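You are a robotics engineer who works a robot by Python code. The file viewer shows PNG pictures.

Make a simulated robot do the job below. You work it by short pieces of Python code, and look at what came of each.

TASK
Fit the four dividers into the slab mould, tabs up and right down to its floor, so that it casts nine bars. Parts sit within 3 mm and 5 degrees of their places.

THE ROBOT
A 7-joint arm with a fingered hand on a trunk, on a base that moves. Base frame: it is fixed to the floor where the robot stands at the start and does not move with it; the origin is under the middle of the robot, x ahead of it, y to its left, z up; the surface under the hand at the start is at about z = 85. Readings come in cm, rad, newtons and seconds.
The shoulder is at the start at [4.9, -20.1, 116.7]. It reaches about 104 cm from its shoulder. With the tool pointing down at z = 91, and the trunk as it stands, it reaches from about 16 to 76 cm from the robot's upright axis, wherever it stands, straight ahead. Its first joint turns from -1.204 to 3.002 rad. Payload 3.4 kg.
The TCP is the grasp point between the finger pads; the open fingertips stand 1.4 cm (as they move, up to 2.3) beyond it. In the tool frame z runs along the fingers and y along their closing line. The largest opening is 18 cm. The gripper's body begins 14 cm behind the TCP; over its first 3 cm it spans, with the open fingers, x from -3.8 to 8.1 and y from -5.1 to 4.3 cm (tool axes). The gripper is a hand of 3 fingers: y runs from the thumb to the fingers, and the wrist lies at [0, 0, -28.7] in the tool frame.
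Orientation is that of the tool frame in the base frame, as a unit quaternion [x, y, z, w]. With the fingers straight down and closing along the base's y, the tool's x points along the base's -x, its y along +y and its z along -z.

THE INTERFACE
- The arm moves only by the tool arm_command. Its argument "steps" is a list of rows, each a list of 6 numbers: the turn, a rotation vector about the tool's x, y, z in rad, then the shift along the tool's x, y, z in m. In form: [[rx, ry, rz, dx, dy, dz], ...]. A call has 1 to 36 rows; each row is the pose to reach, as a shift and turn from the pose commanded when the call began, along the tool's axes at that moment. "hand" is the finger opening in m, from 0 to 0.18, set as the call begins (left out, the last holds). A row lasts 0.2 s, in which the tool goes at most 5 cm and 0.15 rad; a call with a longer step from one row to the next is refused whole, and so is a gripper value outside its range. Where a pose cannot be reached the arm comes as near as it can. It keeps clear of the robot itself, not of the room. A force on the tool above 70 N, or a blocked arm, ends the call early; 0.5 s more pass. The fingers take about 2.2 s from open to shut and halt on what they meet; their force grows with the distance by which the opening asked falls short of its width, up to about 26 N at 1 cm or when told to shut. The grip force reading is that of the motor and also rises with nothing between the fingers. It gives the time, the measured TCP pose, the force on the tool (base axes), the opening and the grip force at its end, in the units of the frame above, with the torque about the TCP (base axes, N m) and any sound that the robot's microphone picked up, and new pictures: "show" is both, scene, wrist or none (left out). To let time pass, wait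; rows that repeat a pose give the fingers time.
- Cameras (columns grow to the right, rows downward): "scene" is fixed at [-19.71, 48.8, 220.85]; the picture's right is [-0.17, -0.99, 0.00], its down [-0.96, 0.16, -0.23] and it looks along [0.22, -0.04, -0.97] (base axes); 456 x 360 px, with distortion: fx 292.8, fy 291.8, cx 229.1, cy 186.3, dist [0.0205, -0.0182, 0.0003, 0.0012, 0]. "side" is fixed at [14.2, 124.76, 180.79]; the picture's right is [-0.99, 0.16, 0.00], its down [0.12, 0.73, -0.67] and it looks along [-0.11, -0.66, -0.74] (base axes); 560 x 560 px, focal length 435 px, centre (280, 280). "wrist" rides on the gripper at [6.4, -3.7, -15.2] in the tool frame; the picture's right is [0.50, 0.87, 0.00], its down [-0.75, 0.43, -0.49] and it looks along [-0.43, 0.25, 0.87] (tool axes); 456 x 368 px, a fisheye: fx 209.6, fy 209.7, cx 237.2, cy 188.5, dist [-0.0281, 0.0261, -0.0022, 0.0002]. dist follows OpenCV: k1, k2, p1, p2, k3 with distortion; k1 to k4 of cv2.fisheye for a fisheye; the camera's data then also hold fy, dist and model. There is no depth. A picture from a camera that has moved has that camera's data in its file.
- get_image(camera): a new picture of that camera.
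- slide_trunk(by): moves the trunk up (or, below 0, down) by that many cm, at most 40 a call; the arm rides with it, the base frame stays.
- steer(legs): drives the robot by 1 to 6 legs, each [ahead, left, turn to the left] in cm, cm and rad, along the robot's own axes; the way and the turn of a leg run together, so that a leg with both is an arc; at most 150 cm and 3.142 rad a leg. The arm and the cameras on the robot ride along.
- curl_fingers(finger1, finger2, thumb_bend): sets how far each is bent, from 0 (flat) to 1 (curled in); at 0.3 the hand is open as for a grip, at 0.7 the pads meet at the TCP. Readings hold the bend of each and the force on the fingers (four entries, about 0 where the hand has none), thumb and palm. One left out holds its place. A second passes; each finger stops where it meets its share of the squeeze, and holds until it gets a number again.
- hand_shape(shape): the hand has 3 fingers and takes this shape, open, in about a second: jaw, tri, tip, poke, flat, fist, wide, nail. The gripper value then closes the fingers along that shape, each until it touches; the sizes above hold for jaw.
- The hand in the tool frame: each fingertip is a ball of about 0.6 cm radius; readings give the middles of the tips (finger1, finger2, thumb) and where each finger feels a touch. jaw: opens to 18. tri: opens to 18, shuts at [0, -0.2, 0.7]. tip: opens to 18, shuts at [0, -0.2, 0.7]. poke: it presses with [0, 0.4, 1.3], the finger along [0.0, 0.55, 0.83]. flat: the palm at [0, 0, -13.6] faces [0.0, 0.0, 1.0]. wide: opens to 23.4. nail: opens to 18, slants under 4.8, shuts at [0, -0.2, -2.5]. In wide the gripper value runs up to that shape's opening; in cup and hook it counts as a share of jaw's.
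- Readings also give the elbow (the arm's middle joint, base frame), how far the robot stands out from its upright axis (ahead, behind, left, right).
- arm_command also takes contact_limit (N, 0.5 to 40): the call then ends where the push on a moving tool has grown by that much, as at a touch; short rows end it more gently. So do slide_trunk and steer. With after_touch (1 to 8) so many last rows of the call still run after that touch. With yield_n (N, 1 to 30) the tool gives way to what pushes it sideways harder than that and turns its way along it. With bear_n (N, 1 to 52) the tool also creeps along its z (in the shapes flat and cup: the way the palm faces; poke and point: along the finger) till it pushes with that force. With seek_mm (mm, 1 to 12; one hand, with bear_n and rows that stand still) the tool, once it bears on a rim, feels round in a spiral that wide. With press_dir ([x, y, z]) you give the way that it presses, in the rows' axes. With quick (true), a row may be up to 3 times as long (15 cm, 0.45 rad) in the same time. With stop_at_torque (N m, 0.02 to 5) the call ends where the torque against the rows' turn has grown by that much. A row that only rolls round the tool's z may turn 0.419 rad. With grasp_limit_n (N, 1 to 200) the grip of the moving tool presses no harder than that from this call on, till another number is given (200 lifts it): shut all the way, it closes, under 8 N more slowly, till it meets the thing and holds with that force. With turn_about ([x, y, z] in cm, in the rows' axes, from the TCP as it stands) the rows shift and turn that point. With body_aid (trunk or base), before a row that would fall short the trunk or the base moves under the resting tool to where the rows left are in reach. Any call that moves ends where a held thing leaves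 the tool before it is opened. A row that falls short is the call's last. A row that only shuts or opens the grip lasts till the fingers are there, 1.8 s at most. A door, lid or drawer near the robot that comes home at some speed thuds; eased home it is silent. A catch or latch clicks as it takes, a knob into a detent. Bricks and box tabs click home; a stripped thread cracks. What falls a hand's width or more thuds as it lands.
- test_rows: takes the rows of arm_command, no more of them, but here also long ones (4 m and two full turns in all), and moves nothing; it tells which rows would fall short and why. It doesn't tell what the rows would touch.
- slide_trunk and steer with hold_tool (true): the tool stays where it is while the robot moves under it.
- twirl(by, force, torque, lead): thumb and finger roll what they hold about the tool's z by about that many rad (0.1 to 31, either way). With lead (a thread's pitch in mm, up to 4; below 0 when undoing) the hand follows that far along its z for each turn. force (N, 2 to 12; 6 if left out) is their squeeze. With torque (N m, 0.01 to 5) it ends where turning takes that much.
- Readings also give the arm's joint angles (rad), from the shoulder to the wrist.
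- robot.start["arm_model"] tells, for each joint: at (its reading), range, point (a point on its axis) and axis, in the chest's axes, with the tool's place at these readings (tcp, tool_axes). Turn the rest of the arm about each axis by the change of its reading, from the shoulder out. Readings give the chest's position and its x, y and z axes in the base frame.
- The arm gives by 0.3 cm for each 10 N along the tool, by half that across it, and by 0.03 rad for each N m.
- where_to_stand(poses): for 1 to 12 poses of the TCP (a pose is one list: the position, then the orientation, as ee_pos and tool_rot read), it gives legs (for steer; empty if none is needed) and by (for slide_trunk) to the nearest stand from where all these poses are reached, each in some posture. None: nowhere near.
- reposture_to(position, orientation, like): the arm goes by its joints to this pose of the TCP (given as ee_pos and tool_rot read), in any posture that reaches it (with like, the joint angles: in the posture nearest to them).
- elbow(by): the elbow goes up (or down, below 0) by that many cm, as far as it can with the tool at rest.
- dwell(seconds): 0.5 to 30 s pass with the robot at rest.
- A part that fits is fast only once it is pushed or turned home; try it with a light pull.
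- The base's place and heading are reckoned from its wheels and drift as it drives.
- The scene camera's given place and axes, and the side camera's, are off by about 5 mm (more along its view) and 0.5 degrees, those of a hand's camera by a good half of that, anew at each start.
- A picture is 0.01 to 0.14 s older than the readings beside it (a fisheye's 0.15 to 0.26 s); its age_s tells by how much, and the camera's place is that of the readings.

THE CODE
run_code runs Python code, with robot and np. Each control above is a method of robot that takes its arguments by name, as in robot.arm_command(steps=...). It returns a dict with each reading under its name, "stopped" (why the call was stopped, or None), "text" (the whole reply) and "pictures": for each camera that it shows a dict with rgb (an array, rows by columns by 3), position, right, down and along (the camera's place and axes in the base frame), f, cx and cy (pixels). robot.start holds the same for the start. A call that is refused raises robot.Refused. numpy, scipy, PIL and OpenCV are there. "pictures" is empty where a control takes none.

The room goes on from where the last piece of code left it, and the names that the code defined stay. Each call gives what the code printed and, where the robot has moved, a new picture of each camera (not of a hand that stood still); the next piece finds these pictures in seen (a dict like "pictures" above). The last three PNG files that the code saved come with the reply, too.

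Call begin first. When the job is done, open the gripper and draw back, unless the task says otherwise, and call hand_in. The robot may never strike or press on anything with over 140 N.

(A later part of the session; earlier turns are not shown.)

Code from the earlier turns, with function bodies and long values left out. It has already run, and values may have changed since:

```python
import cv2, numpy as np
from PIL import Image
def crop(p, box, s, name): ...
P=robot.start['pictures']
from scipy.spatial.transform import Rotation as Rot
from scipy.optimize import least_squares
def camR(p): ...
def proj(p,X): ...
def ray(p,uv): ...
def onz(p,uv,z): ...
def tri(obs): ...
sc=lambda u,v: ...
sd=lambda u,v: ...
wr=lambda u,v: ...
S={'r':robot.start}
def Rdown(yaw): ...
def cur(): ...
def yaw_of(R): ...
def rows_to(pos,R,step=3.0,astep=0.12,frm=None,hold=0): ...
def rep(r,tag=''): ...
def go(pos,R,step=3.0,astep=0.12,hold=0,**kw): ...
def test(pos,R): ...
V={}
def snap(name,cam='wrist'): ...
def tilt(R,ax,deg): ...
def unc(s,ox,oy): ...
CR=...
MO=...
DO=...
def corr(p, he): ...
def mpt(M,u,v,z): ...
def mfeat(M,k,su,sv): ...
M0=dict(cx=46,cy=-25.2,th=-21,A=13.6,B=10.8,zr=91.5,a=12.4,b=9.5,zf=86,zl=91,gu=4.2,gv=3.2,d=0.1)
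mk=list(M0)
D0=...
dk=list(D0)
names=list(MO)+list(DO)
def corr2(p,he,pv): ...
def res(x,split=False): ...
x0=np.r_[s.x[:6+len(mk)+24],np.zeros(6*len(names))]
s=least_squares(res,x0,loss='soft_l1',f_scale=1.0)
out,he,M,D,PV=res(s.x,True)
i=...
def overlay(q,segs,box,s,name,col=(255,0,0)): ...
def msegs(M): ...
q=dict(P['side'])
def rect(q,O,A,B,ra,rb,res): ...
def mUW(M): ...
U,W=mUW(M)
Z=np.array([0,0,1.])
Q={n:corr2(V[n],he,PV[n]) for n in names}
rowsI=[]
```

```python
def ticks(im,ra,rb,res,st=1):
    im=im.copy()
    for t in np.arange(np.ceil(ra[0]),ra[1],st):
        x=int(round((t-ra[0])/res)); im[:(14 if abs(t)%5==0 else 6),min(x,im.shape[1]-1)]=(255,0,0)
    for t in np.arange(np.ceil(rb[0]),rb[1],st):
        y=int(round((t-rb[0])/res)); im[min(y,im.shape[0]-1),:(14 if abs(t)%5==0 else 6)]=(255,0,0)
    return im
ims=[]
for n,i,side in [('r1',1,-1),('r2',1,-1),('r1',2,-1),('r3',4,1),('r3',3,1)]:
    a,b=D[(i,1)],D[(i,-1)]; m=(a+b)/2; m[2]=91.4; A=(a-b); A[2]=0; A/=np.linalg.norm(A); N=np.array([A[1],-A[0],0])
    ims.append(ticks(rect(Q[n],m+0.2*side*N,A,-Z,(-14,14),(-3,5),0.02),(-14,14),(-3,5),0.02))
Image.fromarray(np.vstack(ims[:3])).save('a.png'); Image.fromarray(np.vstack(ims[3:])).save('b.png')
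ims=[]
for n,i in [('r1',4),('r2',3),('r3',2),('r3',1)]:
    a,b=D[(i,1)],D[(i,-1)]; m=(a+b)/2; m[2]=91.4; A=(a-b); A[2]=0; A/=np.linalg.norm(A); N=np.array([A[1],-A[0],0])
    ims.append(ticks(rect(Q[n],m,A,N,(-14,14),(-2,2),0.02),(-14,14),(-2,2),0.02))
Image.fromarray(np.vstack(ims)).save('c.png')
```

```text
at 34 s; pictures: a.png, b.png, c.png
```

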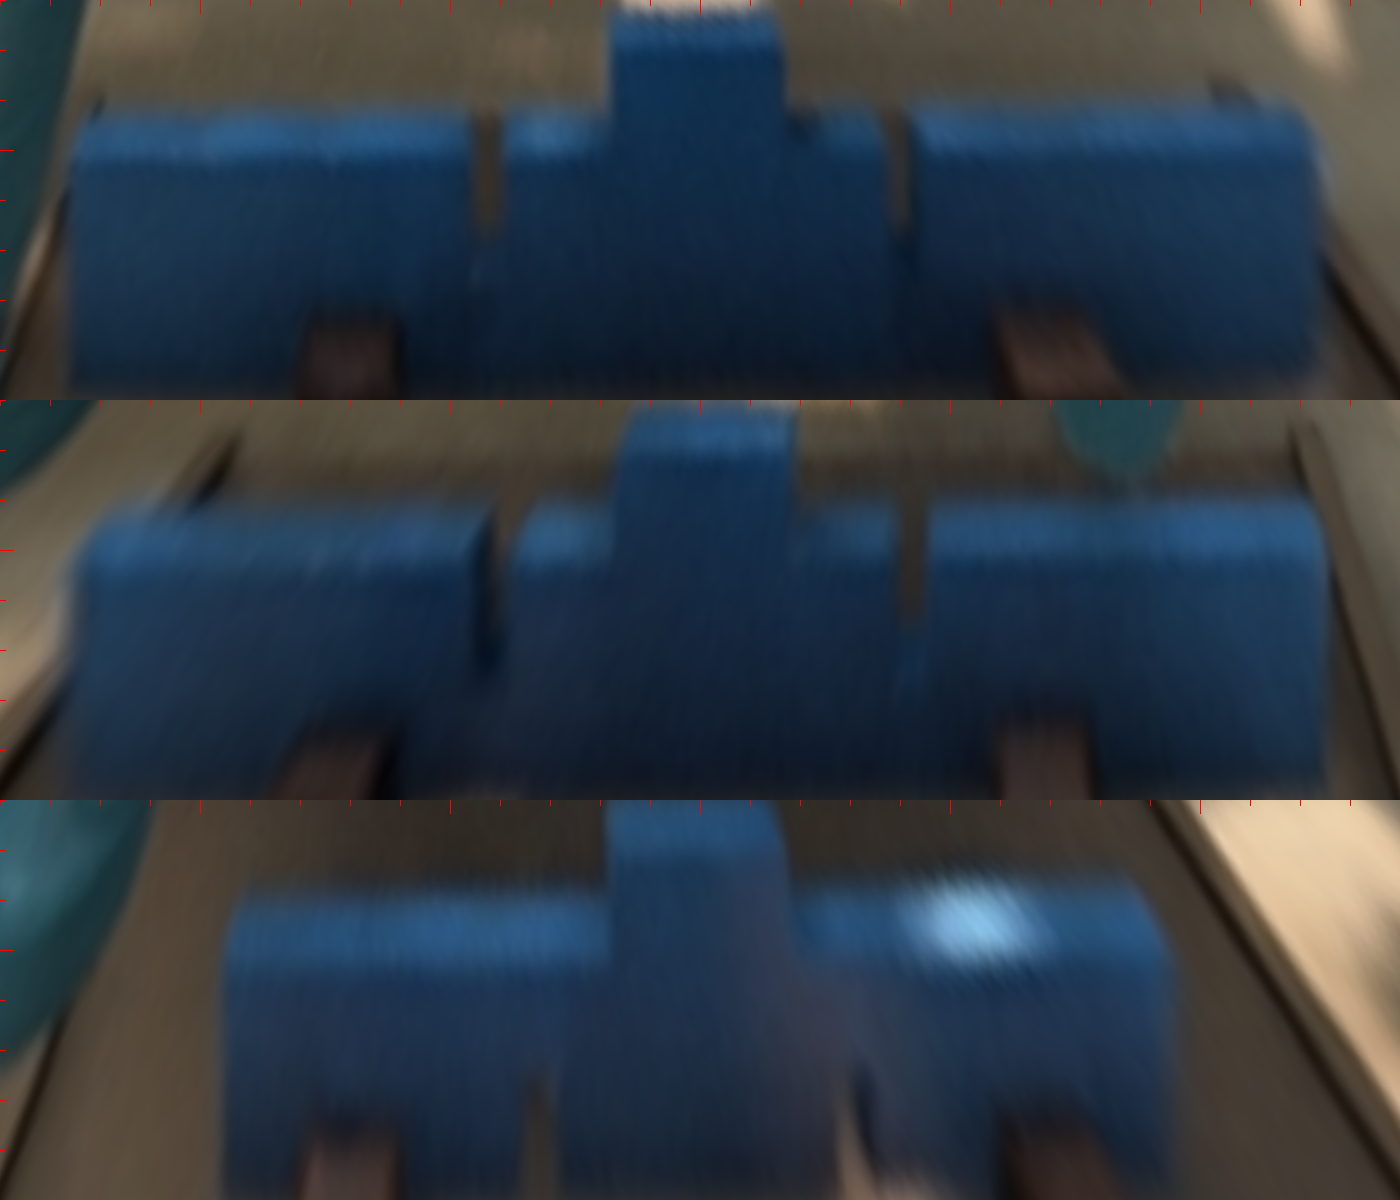

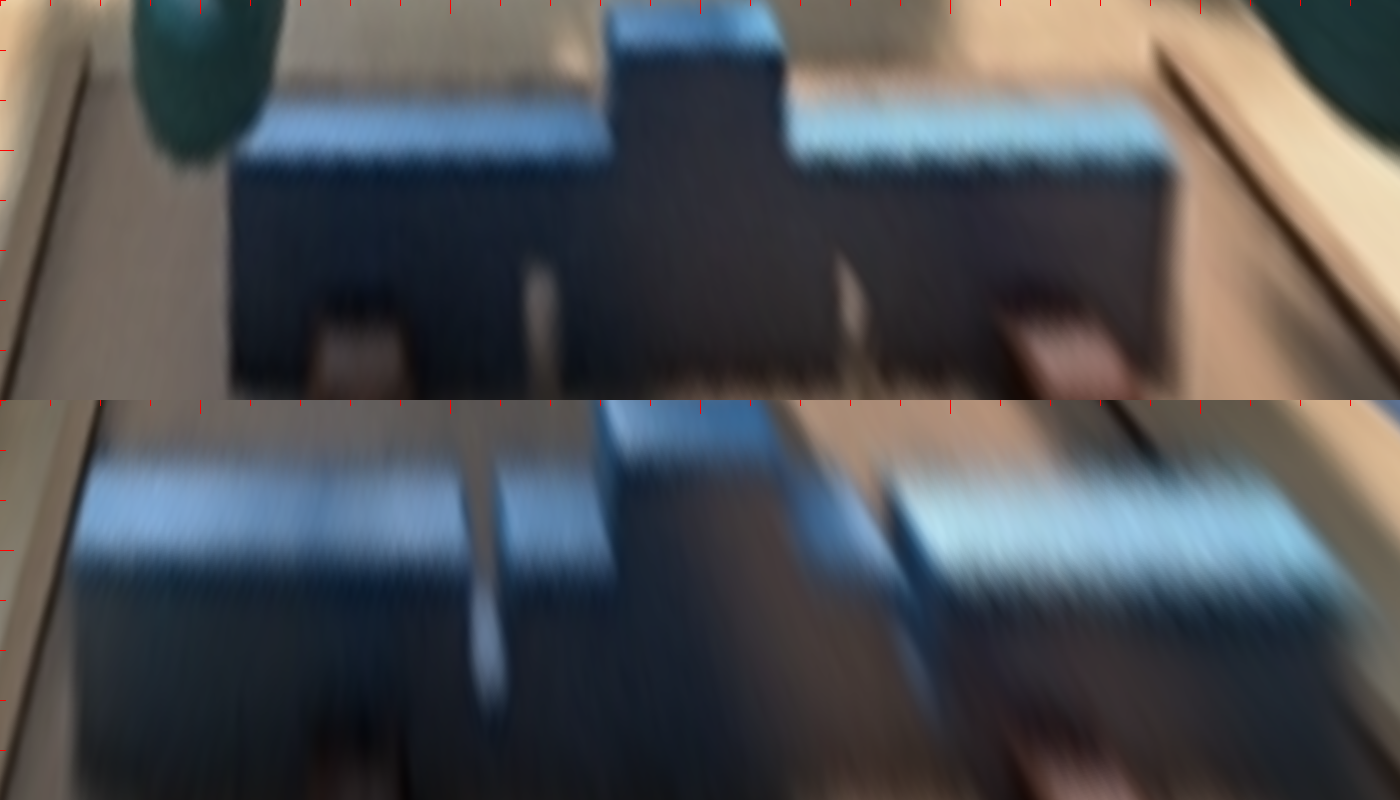

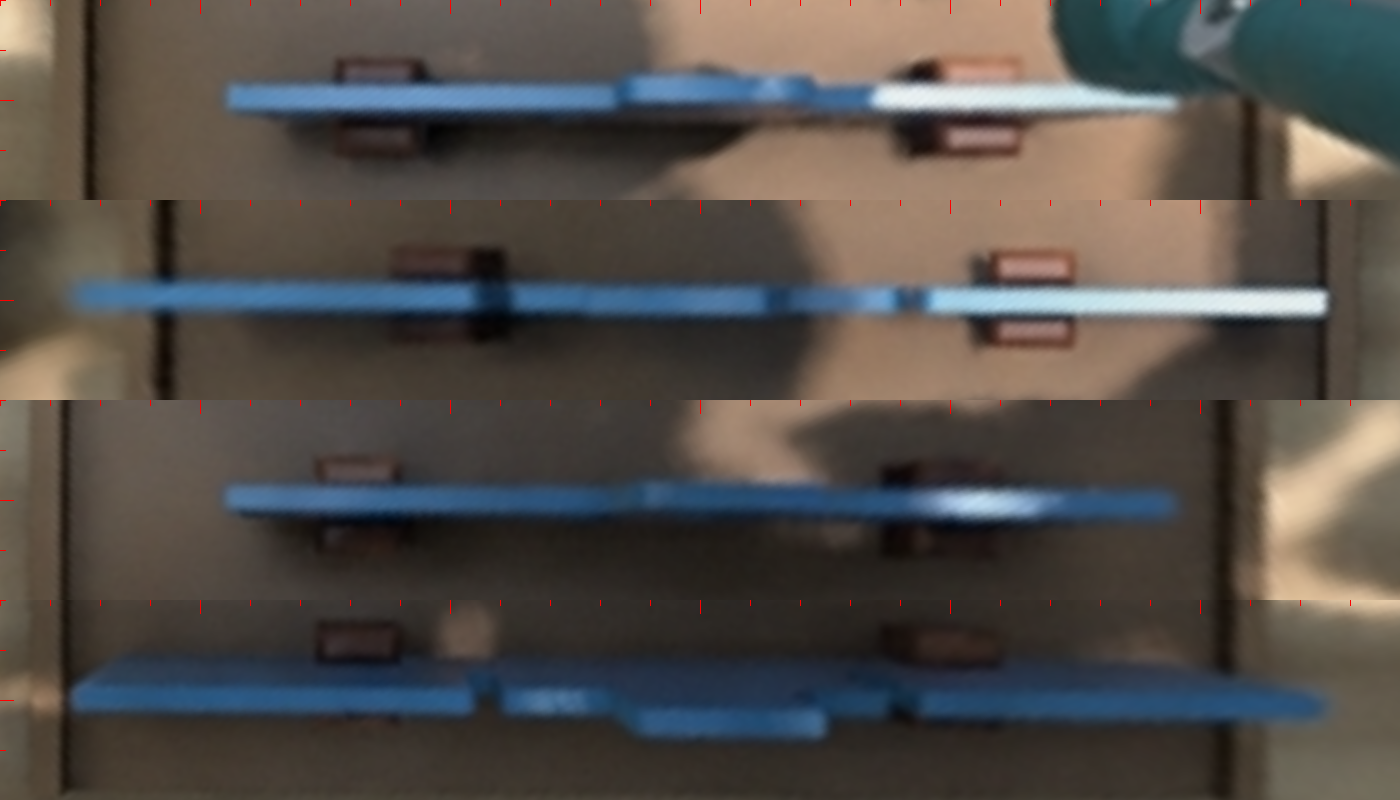

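```python
from scipy.ndimage import map_coordinates, gaussian_filter1d
def profiles(img,uv,nrm,hw,st=0.2,tang=1.0):
    t=np.arange(-hw,hw+1e-6,st); tg=np.c_[-nrm[:,1],nrm[:,0]]; acc=0
    for k in (-tang,0,tang):
        pts=uv[:,None,:]+t[None,:,None]*nrm[:,None,:]+k*tg[:,None,:]
        acc=acc+np.stack([map_coordinates(img[...,c].astype(float),[pts[...,1],pts[...,0]],order=3,mode='nearest') for c in range(img.shape[2])],-1)
    return t,acc/3
def find_edges(q,X,T,outw,hw,feat,minc):
    # X points, T tangents, outw a 3D direction to the outside; feat(profile rgb)->scalar high inside
    uv=proj(q,X); tg=proj(q,X+0.05*T)-uv; tg/=np.linalg.norm(tg,axis=1)[:,None]; n=np.c_[tg[:,1],-tg[:,0]]
    o=proj(q,X+0.05*outw)-uv; n*=np.sign((n*o).sum(1))[:,None]
    t,pr=profiles(q['rgb'],uv,n,hw+1.5); f=feat(pr); g=-gaussian_filter1d(f,2,axis=1,order=1)/0.2
    ok=np.zeros(len(X),bool); off=np.zeros(len(X)); st=np.zeros(len(X)); inn=np.abs(t)<=hw
    for i in range(len(X)):
        gi=np.where(inn,g[i],-1e9); k=gi.argmax()
        if abs(t[k])>hw-0.25 or g[i,k]<minc: continue
        if not(3<uv[i,0]<452 and 3<uv[i,1]<364): continue
        den=g[i,k-1]-2*g[i,k]+g[i,k+1]
        off[i]=t[k]+0.2*0.5*(g[i,k-1]-g[i,k+1])/den; ok[i]=True; st[i]=g[i,k]
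    return uv+off[:,None]*n,n,ok,pr,st
def rim_pts(M,n=40):
    L=[]
    for su,sv in ((1,0),(-1,0),(0,1),(0,-1)):
        for t in np.linspace(-0.94,0.94,n if su==0 else int(n*.8)):
            L.append((su if su else t, sv if sv else t, su, sv))
    return np.array(L)
RP=rim_pts(M)
def rimX(M,rp): 
    U,W=mUW(M); return np.array([M['cx'],M['cy'],M['zr']])+rp[:,:1]*M['A']*U+rp[:,1:2]*M['B']*W
def rim_obs(q,M,hw=2.5):
    U,W=mUW(M); X=rimX(M,RP); outw=RP[:,2:3]*U+RP[:,3:4]*W; T=np.cross(outw,Z)
    e,n,ok,pr,st=find_edges(q,X,T,outw,hw,lambda p:p[...,2],10)
    ins=pr[:,2:6].mean(1); outs=pr[:,-6:-2].mean(1)
    ok&=(ins.min(1)>95)&(ins.max(1)-ins.min(1)<55)&(outs[:,0]>outs[:,2]+8)
    return RP[ok],e[ok],n[ok]
mn=['m1','m2','m3','m4']
for it in range(2):
    OB={n:rim_obs(corr2(V[n],he,PV[n]),M) for n in mn}
    kk=['cx','cy','th','A','B','zr']
    def res2(x,split=False):
        he_=x[:6]; M_=dict(M); M_.update(zip(kk,x[6:12])); j=12; D_=dict(zip(dk,x[j:j+24].reshape(-1,3))); PV_=dict(zip(names,x[j+24:].reshape(-1,6))); out=[]
        for n in mn:
            rp,e,nn=OB[n]; out.append(((proj(corr2(V[n],he_,PV_[n]),rimX(M_,rp))-e)*nn).sum(1))
        for n,L in DO.items():
            q=corr2(V[n],he_,PV_[n]); X=[D_[o[:2]] for o in L]; uv=np.array([CR[n](*o[2:]) for o in L]); out.append((proj(q,X)-uv).ravel())
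        if split: return out,he_,M_,D_,PV_
        out.append(he_[:3]/0.006*0.3); out.append(he_[3:]/0.3*0.3)
        for n in names: out.append(PV_[n][:3]/0.002*0.3); out.append(PV_[n][3:]/0.08*0.3)
        return np.concatenate(out)
    x0=np.r_[he,[M[k] for k in kk],np.array([D[k] for k in dk]).ravel(),np.array([PV[n] for n in names]).ravel()]
    s=least_squares(res2,x0,loss='soft_l1',f_scale=0.5)
    out,he,M,D,PV=res2(s.x,True)
print('he',he*[57.3,57.3,57.3,1,1,1]); print({k:float(round(v,3)) for k,v in M.items()})
for i in (1,2,3,4):
    a,b=D[(i,1)],D[(i,-1)]; d=a-b
    print(i,'mid',(a+b)/2,'len',np.linalg.norm(d),'ang',np.degrees(np.arctan2(-d[0],d[1])))
for n,o in zip(names,out): print(n,len(o),o.std(),PV[n]*[57.3,57.3,57.3,1,1,1])
```

```text
he [-0.013  0.067  0.075  0.11   0.188  0.003]
{'cx': 46.545, 'cy': -25.74, 'th': -20.843, 'A': 13.895, 'B': 10.752, 'zr': 91.037, 'a': 12.435, 'b': 9.311, 'zf': 87.81, 'zl': 91.005, 'gu': 4.302, 'gv': 3.259, 'd': 0.26}
1 mid [57.351  7.581 91.301] len 24.958310043563092 ang -8.059035260422148
2 mid [52.363  8.314 91.476] len 18.787501142561236 ang -8.027538171569343
3 mid [47.347  9.075 91.449] len 24.92478571368716 ang -8.093887821687241
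4 mid [42.372  9.739 91.418] len 18.778655574117554 ang -8.407603308650984
m1 115 0.13274716265950282 [-0.021 -0.032  0.019 -0.064 -0.028  0.286]
m2 107 0.2409512452388536 [-0.057 -0.144  0.047  0.048  0.005 -0.003]
m3 129 0.2818747595076839 [ 0.03  -0.039 -0.041  0.018 -0.06  -0.123]
m4 123 0.14503654473828356 [ 0.004 -0.054 -0.033 -0.006  0.094 -0.028]
r1 16 0.20783263764950569 [ 0.024 -0.007 -0.075  0.049 -0.032  0.142]
r2 16 0.12326637022820126 [ 0.002 -0.024  0.052 -0.014  0.038 -0.061]
r3 16 0.253435368830365 [-0.026  0.032  0.02  -0.033 -0.005 -0.043]
at 34 s; pictures: none, as the robot has not moved
```

```python
C={'p':cur()[0],'R':cur()[1]}   # commanded pose, tracked
LOG=[]
def mv(pos,R=None,step=3.0,astep=0.12,hold=0,quiet=False,**kw):
    R=C['R'] if R is None else R
    rows=rows_to(pos,R,step,astep,frm=(C['p'],C['R']),hold=hold); assert len(rows)<=36,len(rows)
    r=robot.arm_command(steps=rows,**kw); S['r']=r
    if not quiet: rep(r)
    if r['stopped']:
        print('STOPPED:',r['stopped']); C['p'],C['R']=cur()
    else:
        C['p']=np.array(pos,float); C['R']=R
        if np.linalg.norm(cur()[0]-C['p'])>0.6: print('OFF by',cur()[0]-C['p'],r['text'])
    return r
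def snap(name,cam='wrist',wait=0.6):
    if wait: S['r']=robot.dwell(seconds=wait)
    r=robot.get_image(camera=cam); p=dict(r['pictures'][cam]); p['ee']=cur(); p['cmd']=(C['p'].copy(),C['R']); p['tips']=S['r'].get('fingertips'); V[name]=p; return p
def campose(p,M,verbose=True):
    pv=np.zeros(6)
    for it in range(3):
        rp,e,nn=rim_obs(corr2(p,he,pv),M,hw=3.5 if it==0 else 2)
        f=lambda x:np.r_[((proj(corr2(p,he,x),rimX(M,rp))-e)*nn).sum(1),x[:3]/0.005*0.2,x[3:]/0.3*0.2]
        s=least_squares(f,pv,loss='soft_l1',f_scale=0.3); pv=s.x
    if verbose: print('  n',len(rp),'rms',round(s.fun[:-6].std(),2),'cam-meas',pv*[57.3,57.3,57.3,1,1,1],'meas-cmd',np.degrees((p['ee'][1]*p['cmd'][1].inv()).as_rotvec()),p['ee'][0]-p['cmd'][0])
    return pv
mv((50,8,102),hand=0.03)
mv((46.5,-25.7,102),Rdown(69.2))
for k,pos in enumerate([(46.5,-25.7,99),(46.7,-25.7,99),(46.7,-25.5,99),(43.5,-24.6,99),(49.5,-26.9,99),(49.5,-26.9,97)]):
    mv(pos,quiet=True); p=snap('t%d'%k); print(pos,p['ee'][0]); p['pv']=campose(p,M)
print(S['r']['fingertips'],S['r']['finger_gap'])
crop(p,(0,0,456,368),3,'a.png')
```

```text
t 35.0 pos [ 50.01   8.04 102.01] rot [ 0.    0.   81.08] F [0.6, 0.2, 0.1] T [0.03, 0.01, -0.02] gap 14.28 gf 0.0 stop None 
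 t 38.0 pos [ 46.46 -25.93 101.89] rot [ 0.   -0.24 69.22] F [0.3, -0.1, -0.1] T [0.03, -0.01, 0.05] gap 2.96 gf 0.0 stop None 
(46.5, -25.7, 99) [ 46.35 -26.08  98.99]
  n 109 rms 0.25 cam-meas [-0.02  -0.224 -0.116  0.099 -0.151 -0.136] meas-cmd [-0.189 -0.13  -0.295] [-0.15 -0.38 -0.01]
(46.7, -25.7, 99) [ 46.65 -25.98  99.01]
  n 106 rms 0.24 cam-meas [-0.059 -0.207 -0.031 -0.043 -0.124 -0.076] meas-cmd [-0.189 -0.13  -0.295] [-0.05 -0.28  0.01]
(46.7, -25.5, 99) [ 46.54 -25.7   98.94]
  n 105 rms 0.27 cam-meas [-0.041 -0.26   0.059  0.056 -0.156 -0.051] meas-cmd [-0.189 -0.13  -0.295] [-0.16 -0.2  -0.06]
(43.5, -24.6, 99) [ 43.42 -24.66  98.93]
  n 101 rms 0.34 cam-meas [ 0.155 -0.081  0.013  0.066 -0.283 -0.127] meas-cmd [-0.094 -0.065 -0.39 ] [-0.08 -0.06 -0.07]
(49.5, -26.9, 99) [ 49.25 -27.08  99.1 ]
  n 109 rms 0.26 cam-meas [-0.092 -0.288 -0.021  0.007 -0.19  -0.205] meas-cmd [-0.094 -0.065 -0.39 ] [-0.25 -0.18  0.1 ]
(49.5, -26.9, 97) [ 49.35 -26.89  97.11]
  n 104 rms 0.2 cam-meas [-0.124 -0.217 -0.029  0.165 -0.067 -0.065] meas-cmd [-0.094 -0.065 -0.39 ] [-0.15  0.01  0.11]
[[1.87, 1.07, 0.76], [-1.86, 1.19, 0.71], [0.02, -2.13, 0.83]] 2.96
at 46 s; pictures: scene, wrist, side, a.png
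```

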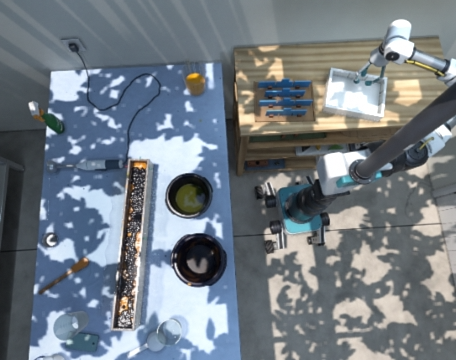

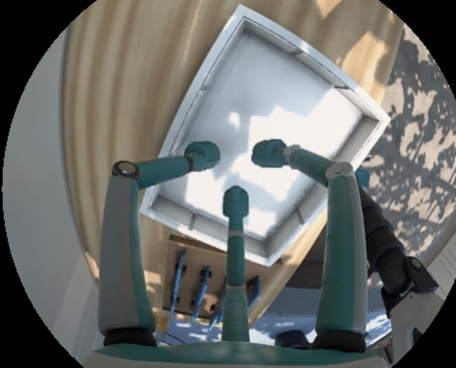

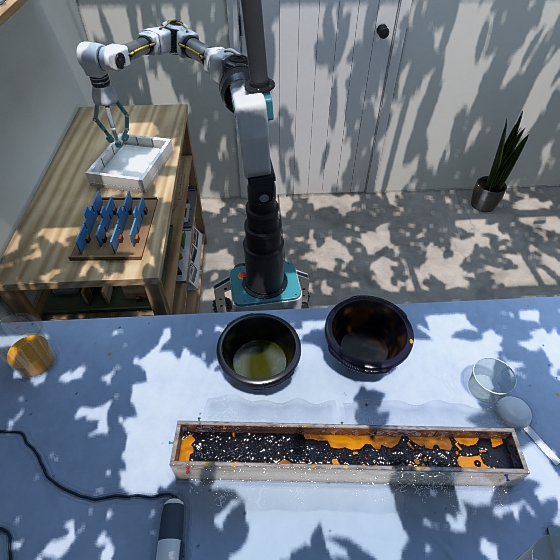

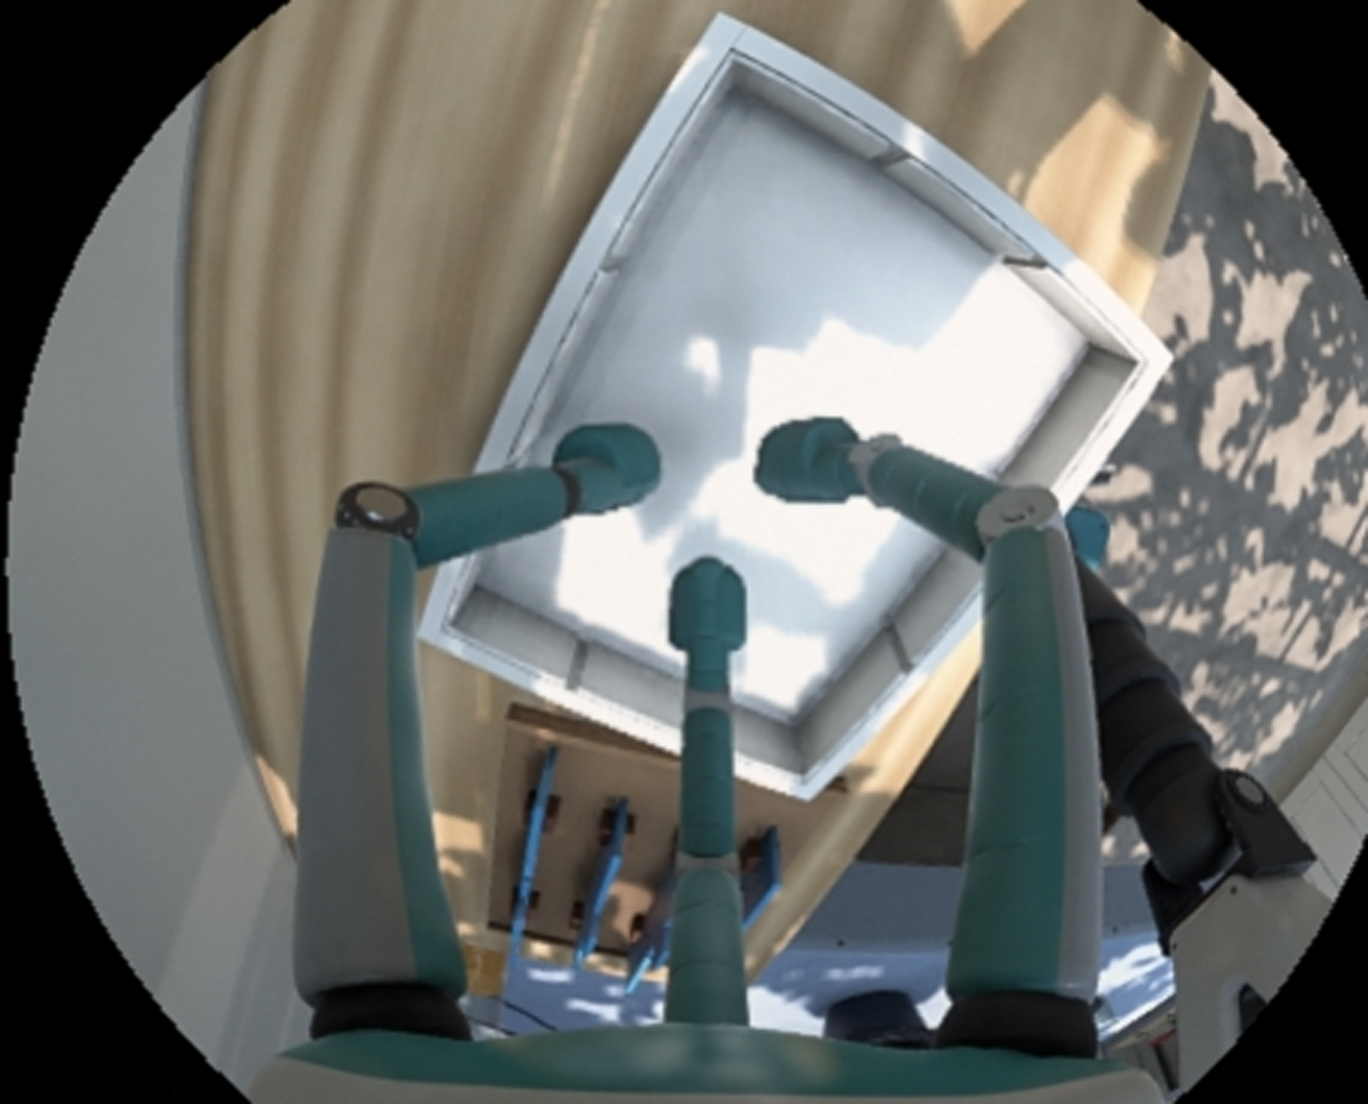

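```python
def dmid(i): return (D[(i,1)]+D[(i,-1)])/2
mv((49.5,-26.9,101),hand=0.04)
R=Rdown(81.92); ty=R.apply([0,1,0])
g=dmid(3)+0.3*ty
mv((g[0],g[1],101),R)
mv((g[0],g[1],96.5),R)
p=snap('g3a'); print(p['ee'][0],p['tips'])
def dsegs(c,A,Zd,L,long,H=4.6,t=0.5):
    # c: middle of the top edge of the body
    N=np.cross(Zd,A); s=4.27 if long else 3.22; w=0.34; h=L/2
    if long: pts=[(-h,-H),(-h,0),(-s-w,0),(-s-w,-H/2),(-s+w,-H/2),(-s+w,0),(-1.75,0),(-1.75,2.2),(1.75,2.2),(1.75,0),(s-w,0),(s-w,-H/2),(s+w,-H/2),(s+w,0),(h,0),(h,-H)]
    else: pts=[(-h,-H),(-h,0),(-1.75,0),(-1.75,2.2),(1.75,2.2),(1.75,0),(h,0),(h,-H),(s+w,-H),(s+w,-H/2),(s-w,-H/2),(s-w,-H),(-s+w,-H),(-s+w,-H/2),(-s-w,-H/2),(-s-w,-H)]
    out=[]
    for k in range(len(pts)):
        a=c+pts[k][0]*A+pts[k][1]*Zd; b=c+pts[(k+1)%len(pts)][0]*A+pts[(k+1)%len(pts)][1]*Zd
        out+=[(a+N*t/2,b+N*t/2),(a-N*t/2,b-N*t/2),(a-N*t/2,a+N*t/2)]
    return out
A=np.array([np.sin(np.radians(8.08)),np.cos(np.radians(8.08)),0])
sg=[]
for i in (1,2,3,4):
    c=dmid(i); c[2]=91.35; sg+=dsegs(c,A,Z,25.1 if i%2 else 19,i%2)
overlay(corr(p,he),sg,(120,0,390,280),5,'a.png');
```

```text
t 46.9 pos [ 49.5  -26.76 101.27] rot [-0.24  0.   68.97] F [0.6, -0.4, 0.0] T [-0.02, 0.0, 0.0] gap 3.92 gf 0.1 stop None 
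 t 50.0 pos [ 47.17   9.15 100.91] rot [-0.12  0.12 81.97] F [0.1, -0.8, -0.7] T [-0.03, 0.04, 0.0] gap 3.92 gf 0.1 stop None 
 t 50.8 pos [47.21  9.13 96.28] rot [ 0.    0.12 81.97] F [0.0, 0.4, 0.2] T [-0.01, 0.01, -0.01] gap 3.92 gf 0.2 stop None 
[47.21  9.13 96.28] [[2.31, 1.31, 0.75], [-2.28, 1.37, 0.66], [0.06, -2.73, 0.81]]
at 51 s; pictures: scene, wrist, side, a.png
```

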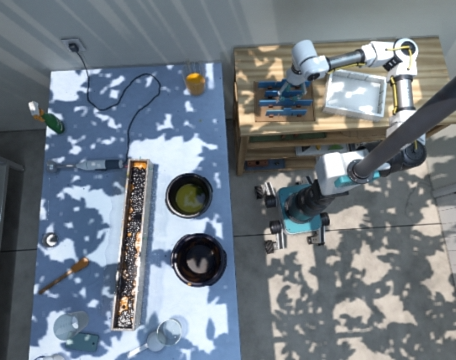

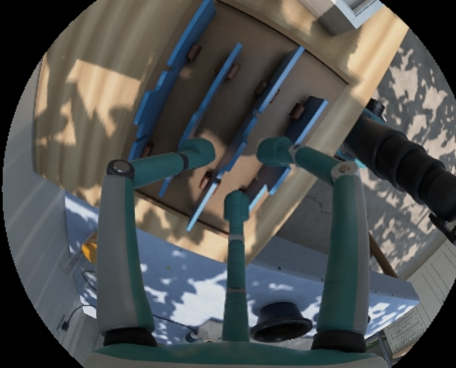

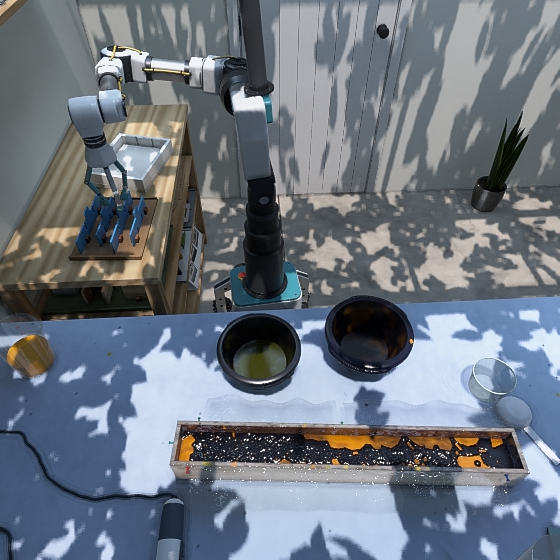

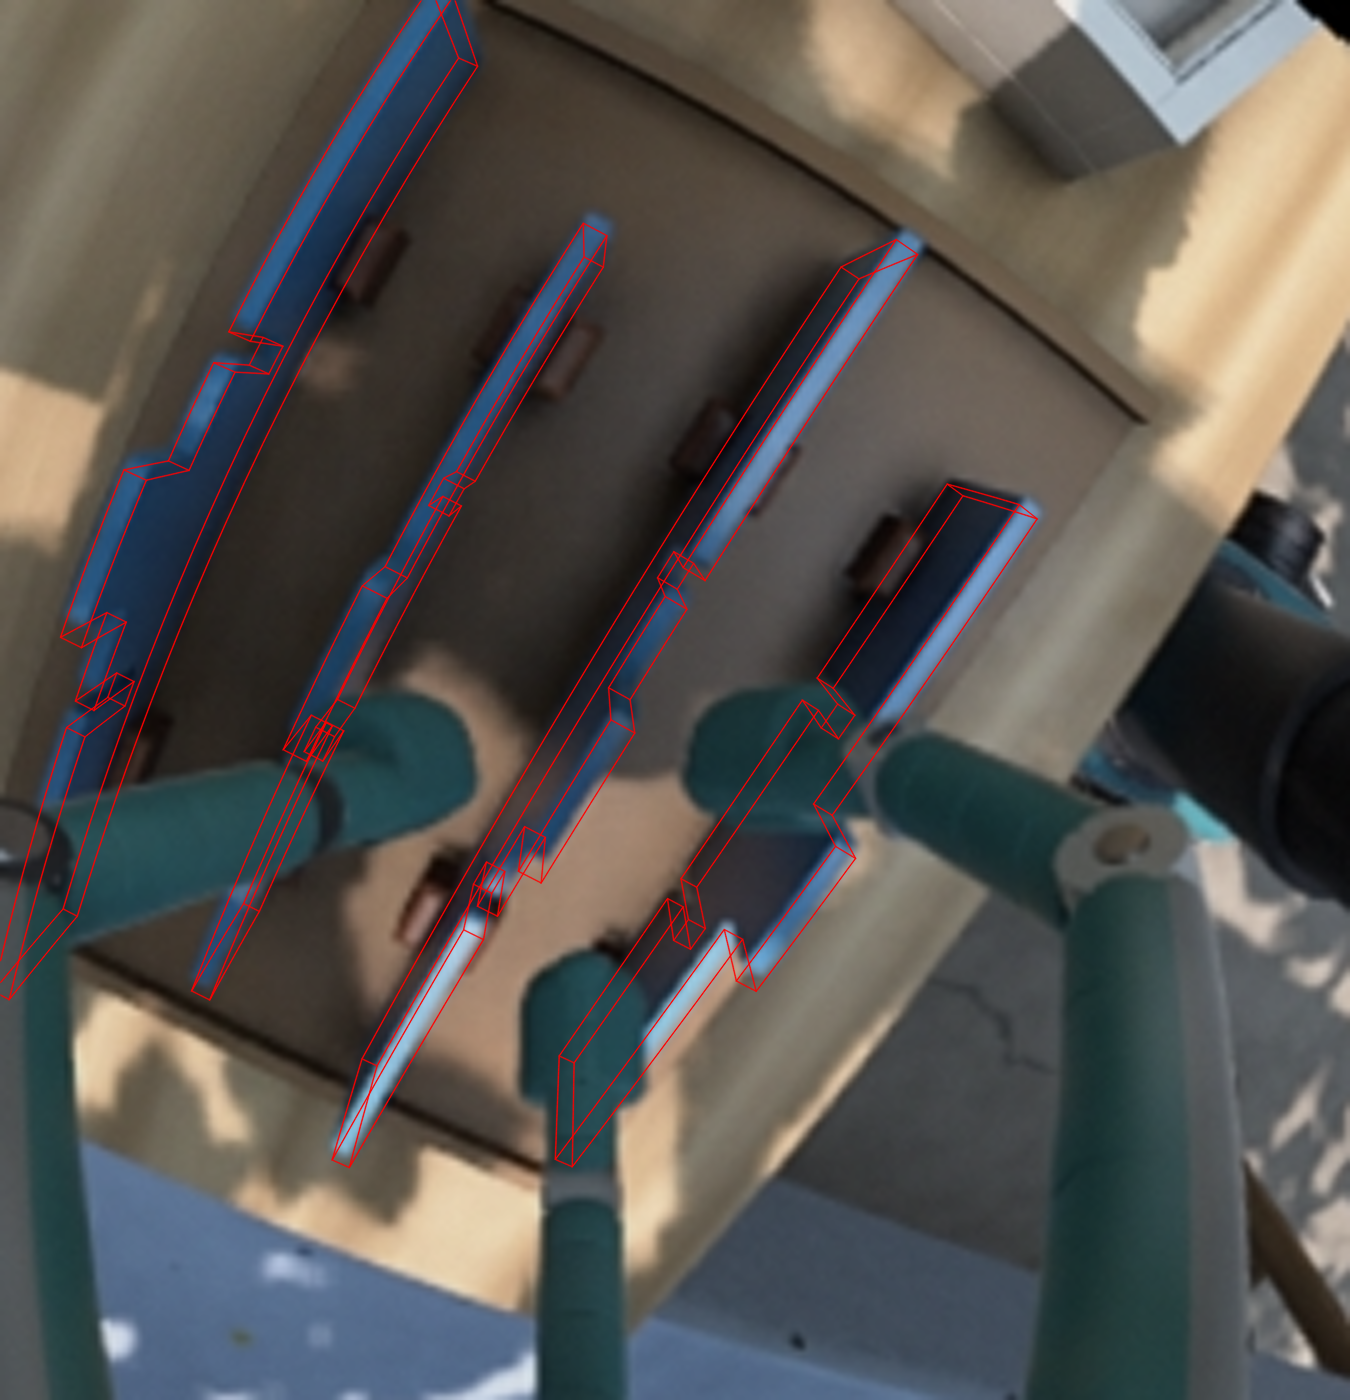

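```python
G=dict(Ll=25.1,Ls=19.0,H=4.6,t=0.5,tw=1.75,th=2.2,sl=4.27,ss=3.22,w=0.34)
def dpoly(long,G):
    H=G['H']; w=G['w']; tw=G['tw']; th=G['th']
    if long:
        h=G['Ll']/2; s=G['sl']
        pts=[(-h,-H),(-h,0),(-s-w,0),(-s-w,-H/2),(-s+w,-H/2),(-s+w,0),(-tw,0),(-tw,th),(tw,th),(tw,0),(s-w,0),(s-w,-H/2),(s+w,-H/2),(s+w,0),(h,0),(h,-H)]
        boxes=[(-h,h,-H,-H/2),(-h,-s-w,-H,0),(-s+w,s-w,-H,0),(s+w,h,-H,0),(-tw,tw,-1,th)]
    else:
        h=G['Ls']/2; s=G['ss']
        pts=[(-h,-H),(-h,0),(-tw,0),(-tw,th),(tw,th),(tw,0),(h,0),(h,-H),(s+w,-H),(s+w,-H/2),(s-w,-H/2),(s-w,-H),(-s+w,-H),(-s+w,-H/2),(-s-w,-H/2),(-s-w,-H)]
        boxes=[(-h,h,-H/2,0),(-h,-s-w,-H,0),(-s+w,s-w,-H,0),(s+w,h,-H,0),(-tw,tw,-1,th)]
    return np.array(pts),boxes
def dedges(long,G):
    pts,_=dpoly(long,G); t=G['t']/2; E=[]
    for k in range(len(pts)):
        a=pts[k]; b=pts[(k+1)%len(pts)]
        E+=[([a[0],t,a[1]],[b[0],t,b[1]]),([a[0],-t,a[1]],[b[0],-t,b[1]]),([a[0],-t,a[1]],[a[0],t,a[1]])]
    return np.array(E)
def hits(o,Pts,long,G,shrink=0.0,upto=None):
    # does the ray from o through each point (divider frame) hit the divider (before the point if upto)
    _,boxes=dpoly(long,G); d=Pts-o; hit=np.zeros(len(Pts),bool)
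    for x0,x1,z0,z1 in boxes:
        lo=np.array([x0,-G['t']/2,z0])+shrink; hi=np.array([x1,G['t']/2,z1])-shrink
        t0=(lo-o)/d; t1=(hi-o)/d; tn=np.minimum(t0,t1).max(1); tf=np.maximum(t0,t1).min(1)
        hit|=(tn<tf)&((tn<upto) if upto else True)
    return hit
def dX(pose,Pl): return pose[1].apply(Pl)+pose[0]
def handmask(p):
    im=cv2.GaussianBlur(p['rgb'],(0,0),0.8).astype(float); r,g,b=im[...,0],im[...,1],im[...,2]
    m=((g-r)>12)&((b-r)<1.35*(g-r))&(g>1.25*r)
    m=cv2.morphologyEx(m.astype(np.uint8),cv2.MORPH_OPEN,np.ones((4,4),np.uint8))
    return cv2.dilate(m,np.ones((7,7),np.uint8))>0
def div_obs(q,pose,long,G,hw=2.5,mask=None,sil_only=True,minc=4):
    E=dedges(long,G); idx=[]; 
    for k,(a,b) in enumerate(E):
        l=np.linalg.norm(b-a)
        fs=[0.35,0.5,0.65] if l<0.8 else np.linspace(0.25/l,1-0.25/l,int(l/0.25))
        idx+=[(k,f) for f in fs]
    k=np.array([i[0] for i in idx]); f=np.array([i[1] for i in idx])
    Pl=E[k,0]*(1-f[:,None])+E[k,1]*f[:,None]; T=E[k,1]-E[k,0]; T/=np.linalg.norm(T,axis=1)[:,None]
    o=pose[1].inv().apply(q['position']-pose[0])
    vis=~hits(o,Pl,long,G,0.004,1.0)
    vd=Pl-o; vd/=np.linalg.norm(vd,axis=1)[:,None]; N=np.cross(vd,T); sn=np.linalg.norm(N,axis=1); N/=sn[:,None]
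    hp=hits(o,Pl+0.02*N,long,G); hm=hits(o,Pl-0.02*N,long,G); sil=hp^hm
    N*=np.where(hp,-1,1)[:,None]
    free=~hits(o,Pl+0.3*N,long,G)&hits(o,Pl-0.2*N,long,G)
    use=vis&sil&free&(sn>0.15)
    k,f,Pl,T,N=k[use],f[use],Pl[use],T[use],N[use]
    X=dX(pose,Pl); uv=proj(q,X); tg=proj(q,X+0.05*pose[1].apply(T))-uv; tg/=np.linalg.norm(tg,axis=1)[:,None]; n=np.c_[tg[:,1],-tg[:,0]]
    n*=np.sign((n*(proj(q,X+0.05*pose[1].apply(N))-uv)).sum(1))[:,None]
    t,pr=profiles(q['rgb'],uv,n,hw+1.5,tang=0.6)
    gr=gaussian_filter1d(pr,2,axis=1,order=1)/0.2; g=np.linalg.norm(gr,axis=2)/1.73
    g*= (gr[...,0]-gr[...,2]*0.55>0)   # less blue outward
    ok=np.zeros(len(X),bool); off=np.zeros(len(X)); inn=np.abs(t)<=hw
    for i in range(len(X)):
        gi=np.where(inn,g[i]*np.exp(-0.5*(t/(hw))**2),-1); j=gi.argmax()
        while 1<j<len(t)-2 and max(g[i,j-1],g[i,j+1])>g[i,j]: j+= 1 if g[i,j+1]>g[i,j-1] else -1
        if abs(t[j])>hw-0.25 or g[i,j]<minc or min(g[i,j-1],g[i,j+1])==0: continue
        u,v=uv[i]
        if not(3<u<452 and 3<v<364): continue
        if mask is not None and mask[int(round(v)),int(round(u))]: continue
        off[i]=t[j]+0.1*(g[i,j-1]-g[i,j+1])/(g[i,j-1]-2*g[i,j]+g[i,j+1]); ok[i]=True
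    return k[ok],f[ok],(uv+off[:,None]*n)[ok],n[ok]
def padd(pose,x): return (pose[0]+pose[1].apply(x[3:6]),pose[1]*Rot.from_rotvec(x[:3]))
def fit_div(q,pose0,long,sig=(2,2,2,.5,.5,.3),hws=(4,2.5,1.8),mask=None,verbose=True,start=None):
    x=np.zeros(6) if start is None else start; sg=np.array(sig,float)*[1/57.3,1/57.3,1/57.3,1,1,1]; E=dedges(long,G)
    for hw in hws:
        k,f,e,n=div_obs(q,padd(pose0,x),long,G,hw,mask); Pl=E[k,0]*(1-f[:,None])+E[k,1]*f[:,None]
        s=least_squares(lambda x:np.r_[((proj(q,dX(padd(pose0,x),Pl))-e)*n).sum(1),x/sg*0.5],x,loss='soft_l1',f_scale=0.4); x=s.x
    if verbose: print('  div n',len(k),'rms',round(s.fun[:-6].std(),2),'d',x*[57.3,57.3,57.3,1,1,1])
    return padd(pose0,x),e
def dsg(pose,long): return [(dX(pose,a),dX(pose,b)) for a,b in dedges(long,G)]
def show(q,segs,box,s,name,pts=None):
    c=overlay(q,segs,box,s,None)
    if pts is not None:
        for u in (pts-[box[0],box[1]]+.5)*s-.5: cv2.circle(c,(int(round(u[0])),int(round(u[1]))),2,(255,255,0),-1)
    Image.fromarray(c).save(name)
def dpose(i):
    c=dmid(i); c[2]=91.35; return (c,Rot.from_euler('z',-8.08-90,degrees=True))   # x along tool x when yaw=81.92
q=corr(p,he); mk_=handmask(p)
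po,e=fit_div(q,dpose(3),True,sig=(1,0.3,2,.5,.5,.1),mask=mk_)
print('in tool',p['ee'][1].inv().apply(po[0]-p['ee'][0]))
show(q,dsg(po,True),(170,30,330,250),6,'a.png',e)
```

```text
div n 220 rms 0.43 d [-0.025  0.044 -0.436  0.276  0.082 -0.146]
in tool [ 0.303 -0.232  5.076]
at 51 s; pictures: a.png
```

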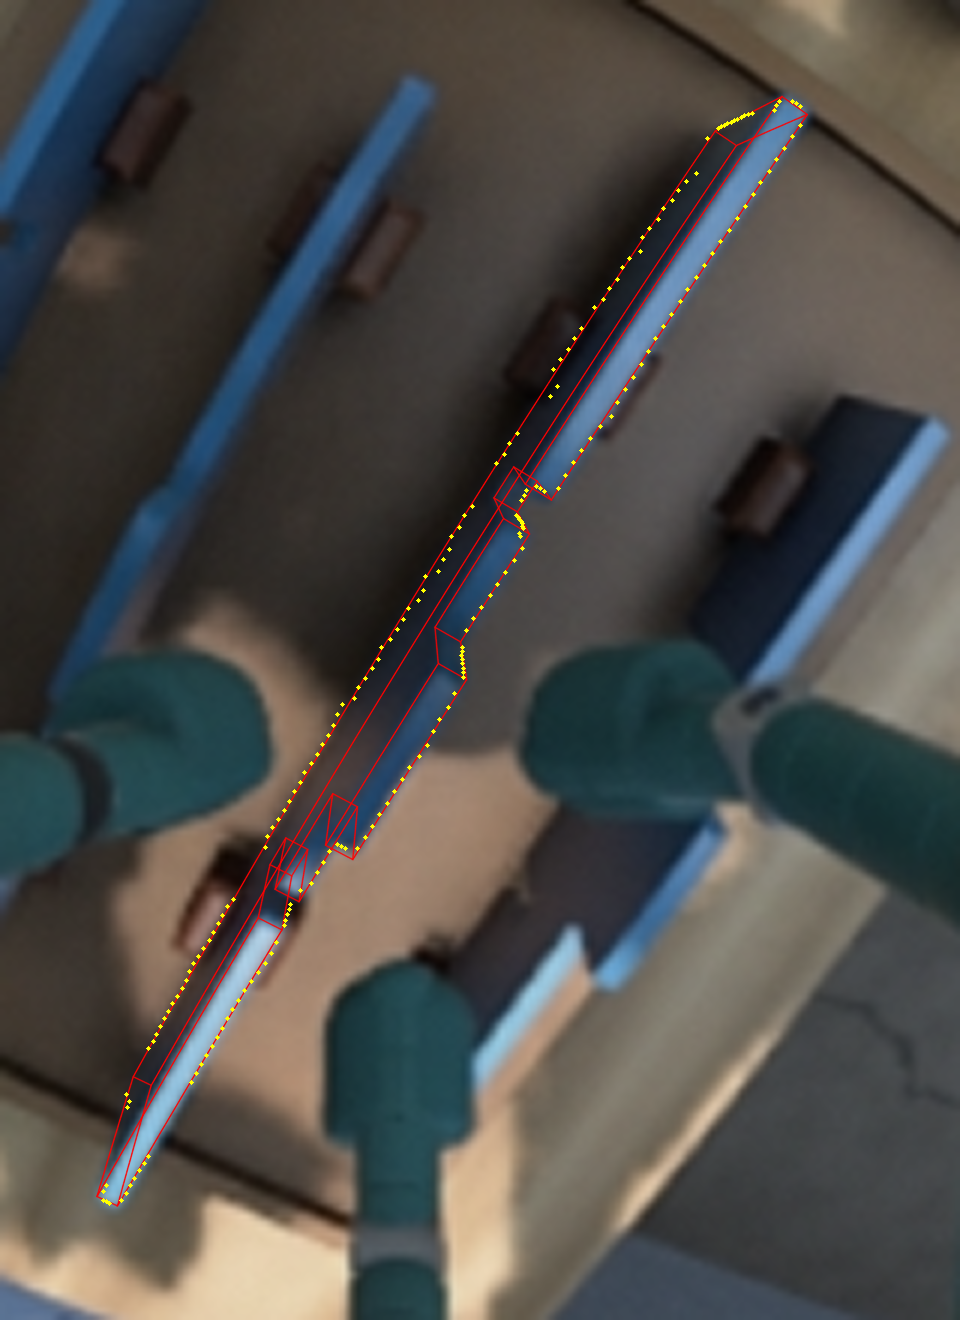

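```python
R=Rdown(81.6); tx=R.apply([1,0,0]); ty=R.apply([0,1,0])
mv(C['p']+0.3*tx+0.05*ty,R,quiet=True)
mv(C['p']+[0,0,-3.2],step=0.5,contact_limit=5)
p=snap('g3b'); q=corr(p,he)
po,e=fit_div(q,po,True,sig=(1,0.3,2,.5,.5,.1),mask=handmask(p))
print('in tool',p['ee'][1].inv().apply(po[0]-p['ee'][0]),np.degrees((p['ee'][1].inv()*po[1]*Rot.from_euler('x',180,degrees=True)).as_rotvec()))
show(q,dsg(po,True),(160,10,340,270),5,'a.png',e)
```

```text
t 53.8 pos [47.06  8.72 93.07] rot [ 0.12  0.   81.56] F [-0.1, -0.5, 0.3] T [-0.02, 0.01, 0.03] gap 3.92 gf 0.1 stop None 
  div n 216 rms 0.42 d [-0.045  0.073  0.037 -0.21  -0.042  0.066]
in tool [-0.321 -0.236  1.82 ] [ 0.017 -0.042 -0.12 ]
at 54 s; pictures: scene, wrist, side, a.png
```

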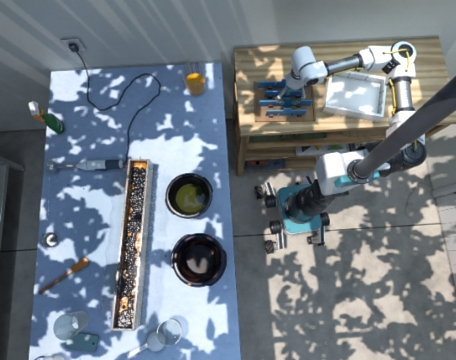

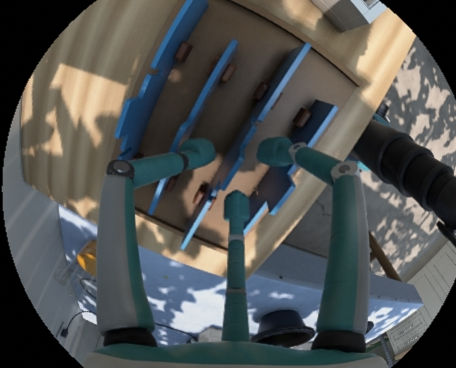

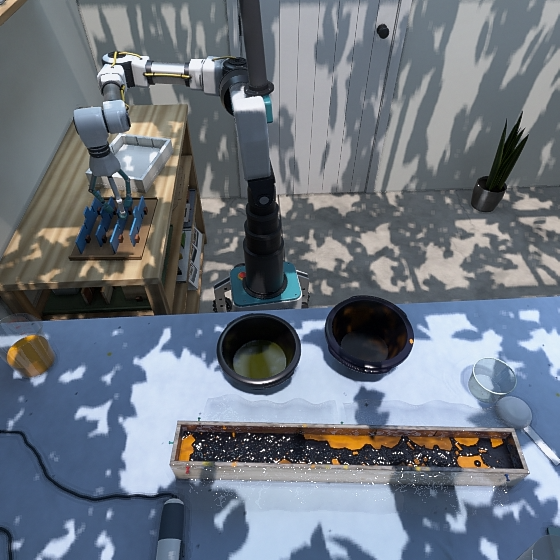

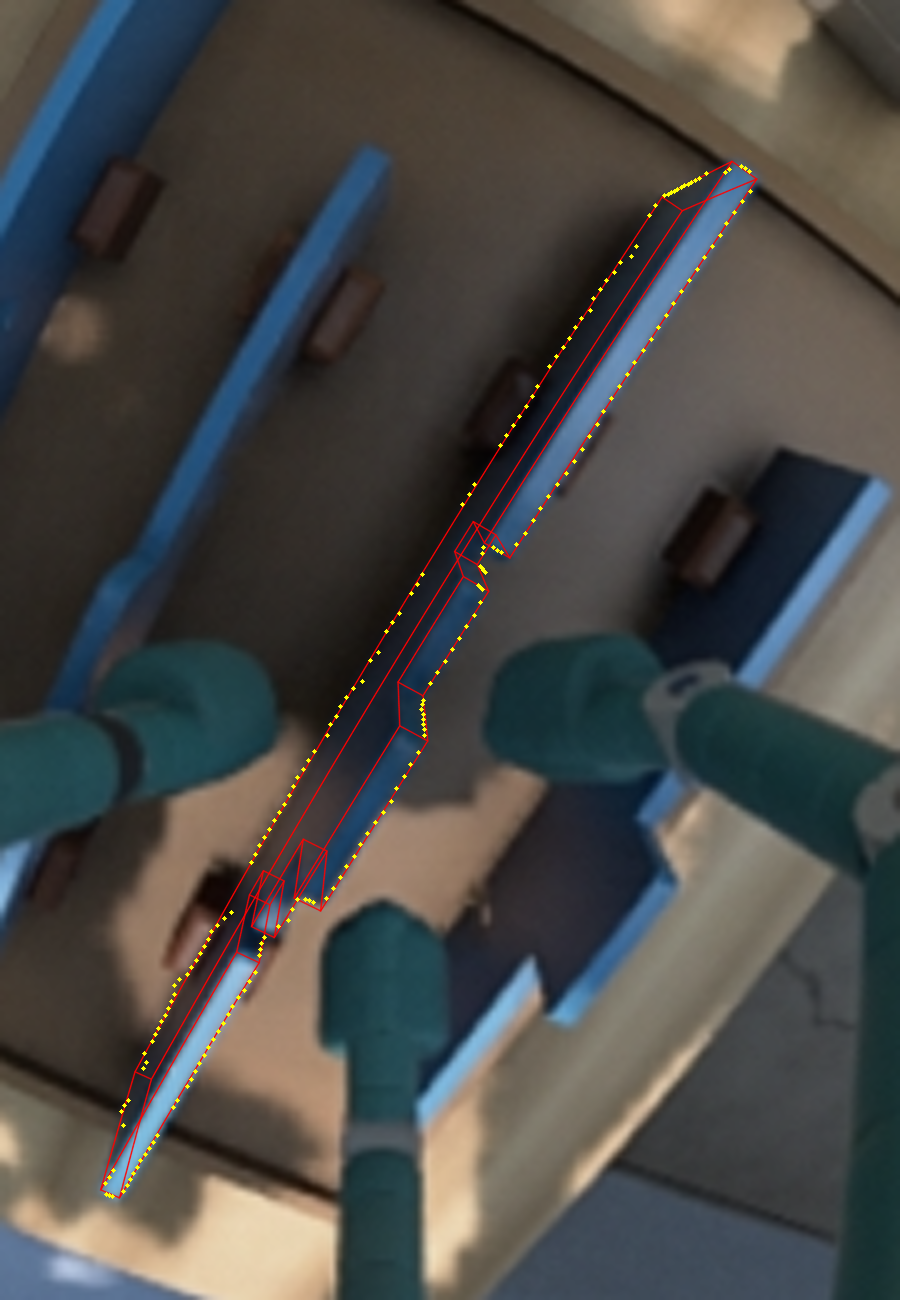

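```python
FL=Rot.from_euler('x',180,degrees=True)
def intool(p,po): return p['ee'][1].inv().apply(po[0]-p['ee'][0]),np.degrees((p['ee'][1].inv()*po[1]*FL).as_rotvec())
def lookd(name,po,long,sig=(1,0.3,2,.5,.5,.2),save=None,box=(160,10,340,270)):
    p=snap(name); q=corr(p,he); po,e=fit_div(q,po,long,sig=sig,mask=handmask(p))
    print(name,'ee',p['ee'][0],'cmd',C['p'],'in tool',*intool(p,po))
    if save: show(q,dsg(po,long),box,5,save,e)
    return p,po
mv(C['p']-0.15*tx,quiet=True); p,po=lookd('x',po,True)
mv(C['p']-0.15*tx,quiet=True); p,po=lookd('x',po,True)
p,po=lookd('x',po,True)
print(S['r']['text'])
```

```text
div n 211 rms 0.4 d [ 0.032  0.046 -0.002  0.117  0.076 -0.141]
x ee [47.08  8.92 93.09] cmd [46.978  8.976 93.3  ] in tool [-0.01  -0.362  1.961] [ 0.049 -0.087 -0.118]
  div n 221 rms 0.43 d [ 0.057 -0.096  0.084 -0.082 -0.125 -0.007]
x ee [47.01  9.18 93.1 ] cmd [47.     9.125 93.3  ] in tool [ 0.155 -0.345  1.977] [ 0.106  0.009 -0.202]
  div n 222 rms 0.45 d [-0.041 -0.126  0.033 -0.024  0.002  0.015]
x ee [47.01  9.18 93.1 ] cmd [47.     9.125 93.3  ] in tool [ 0.131 -0.347  1.962] [ 0.065  0.134 -0.235]
time: 57.3
ee_pos: [47.01, 9.18, 93.1]
tool_rot: [-0.652, 0.758, 0.001, 0.0]
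contact_force: [0.1, 0.1, -0.4]
mean force: [-0.19, 0.07, 0.04]
wrist_torque: [-0.01, 0.02, -0.02]
finger_gap: 3.92
gripper_force: 0.1
shape: jaw
bend: [0.61, 0.61, 0.61]
finger forces: [0.1, 0.0, 0.0, 0.0, 0.0, 0.0]
fingertips: [[2.31, 1.31, 0.75], [-2.28, 1.37, 0.66], [0.06, -2.73, 0.81]]
joint angles: [1.696, 0.269, -1.532, 1.986, 1.634, -1.599, -1.274]
elbow: [41.97, -27.22, 121.09]
trunk travel left (down, up): [-29.6, 24.6]
robot x, y, heading: [0.09, 0.15, -0.0]
stands out: [54.7, 25.6, 23.8, 33.5]
chest position: [2.68, -0.19, 118.94]
chest axes: [[0.9969, 0.0002, -0.0791], [0.0, 1.0, 0.0022], [0.0791, -0.0021, 0.9969]]
at 57 s; pictures: scene, wrist, side
```

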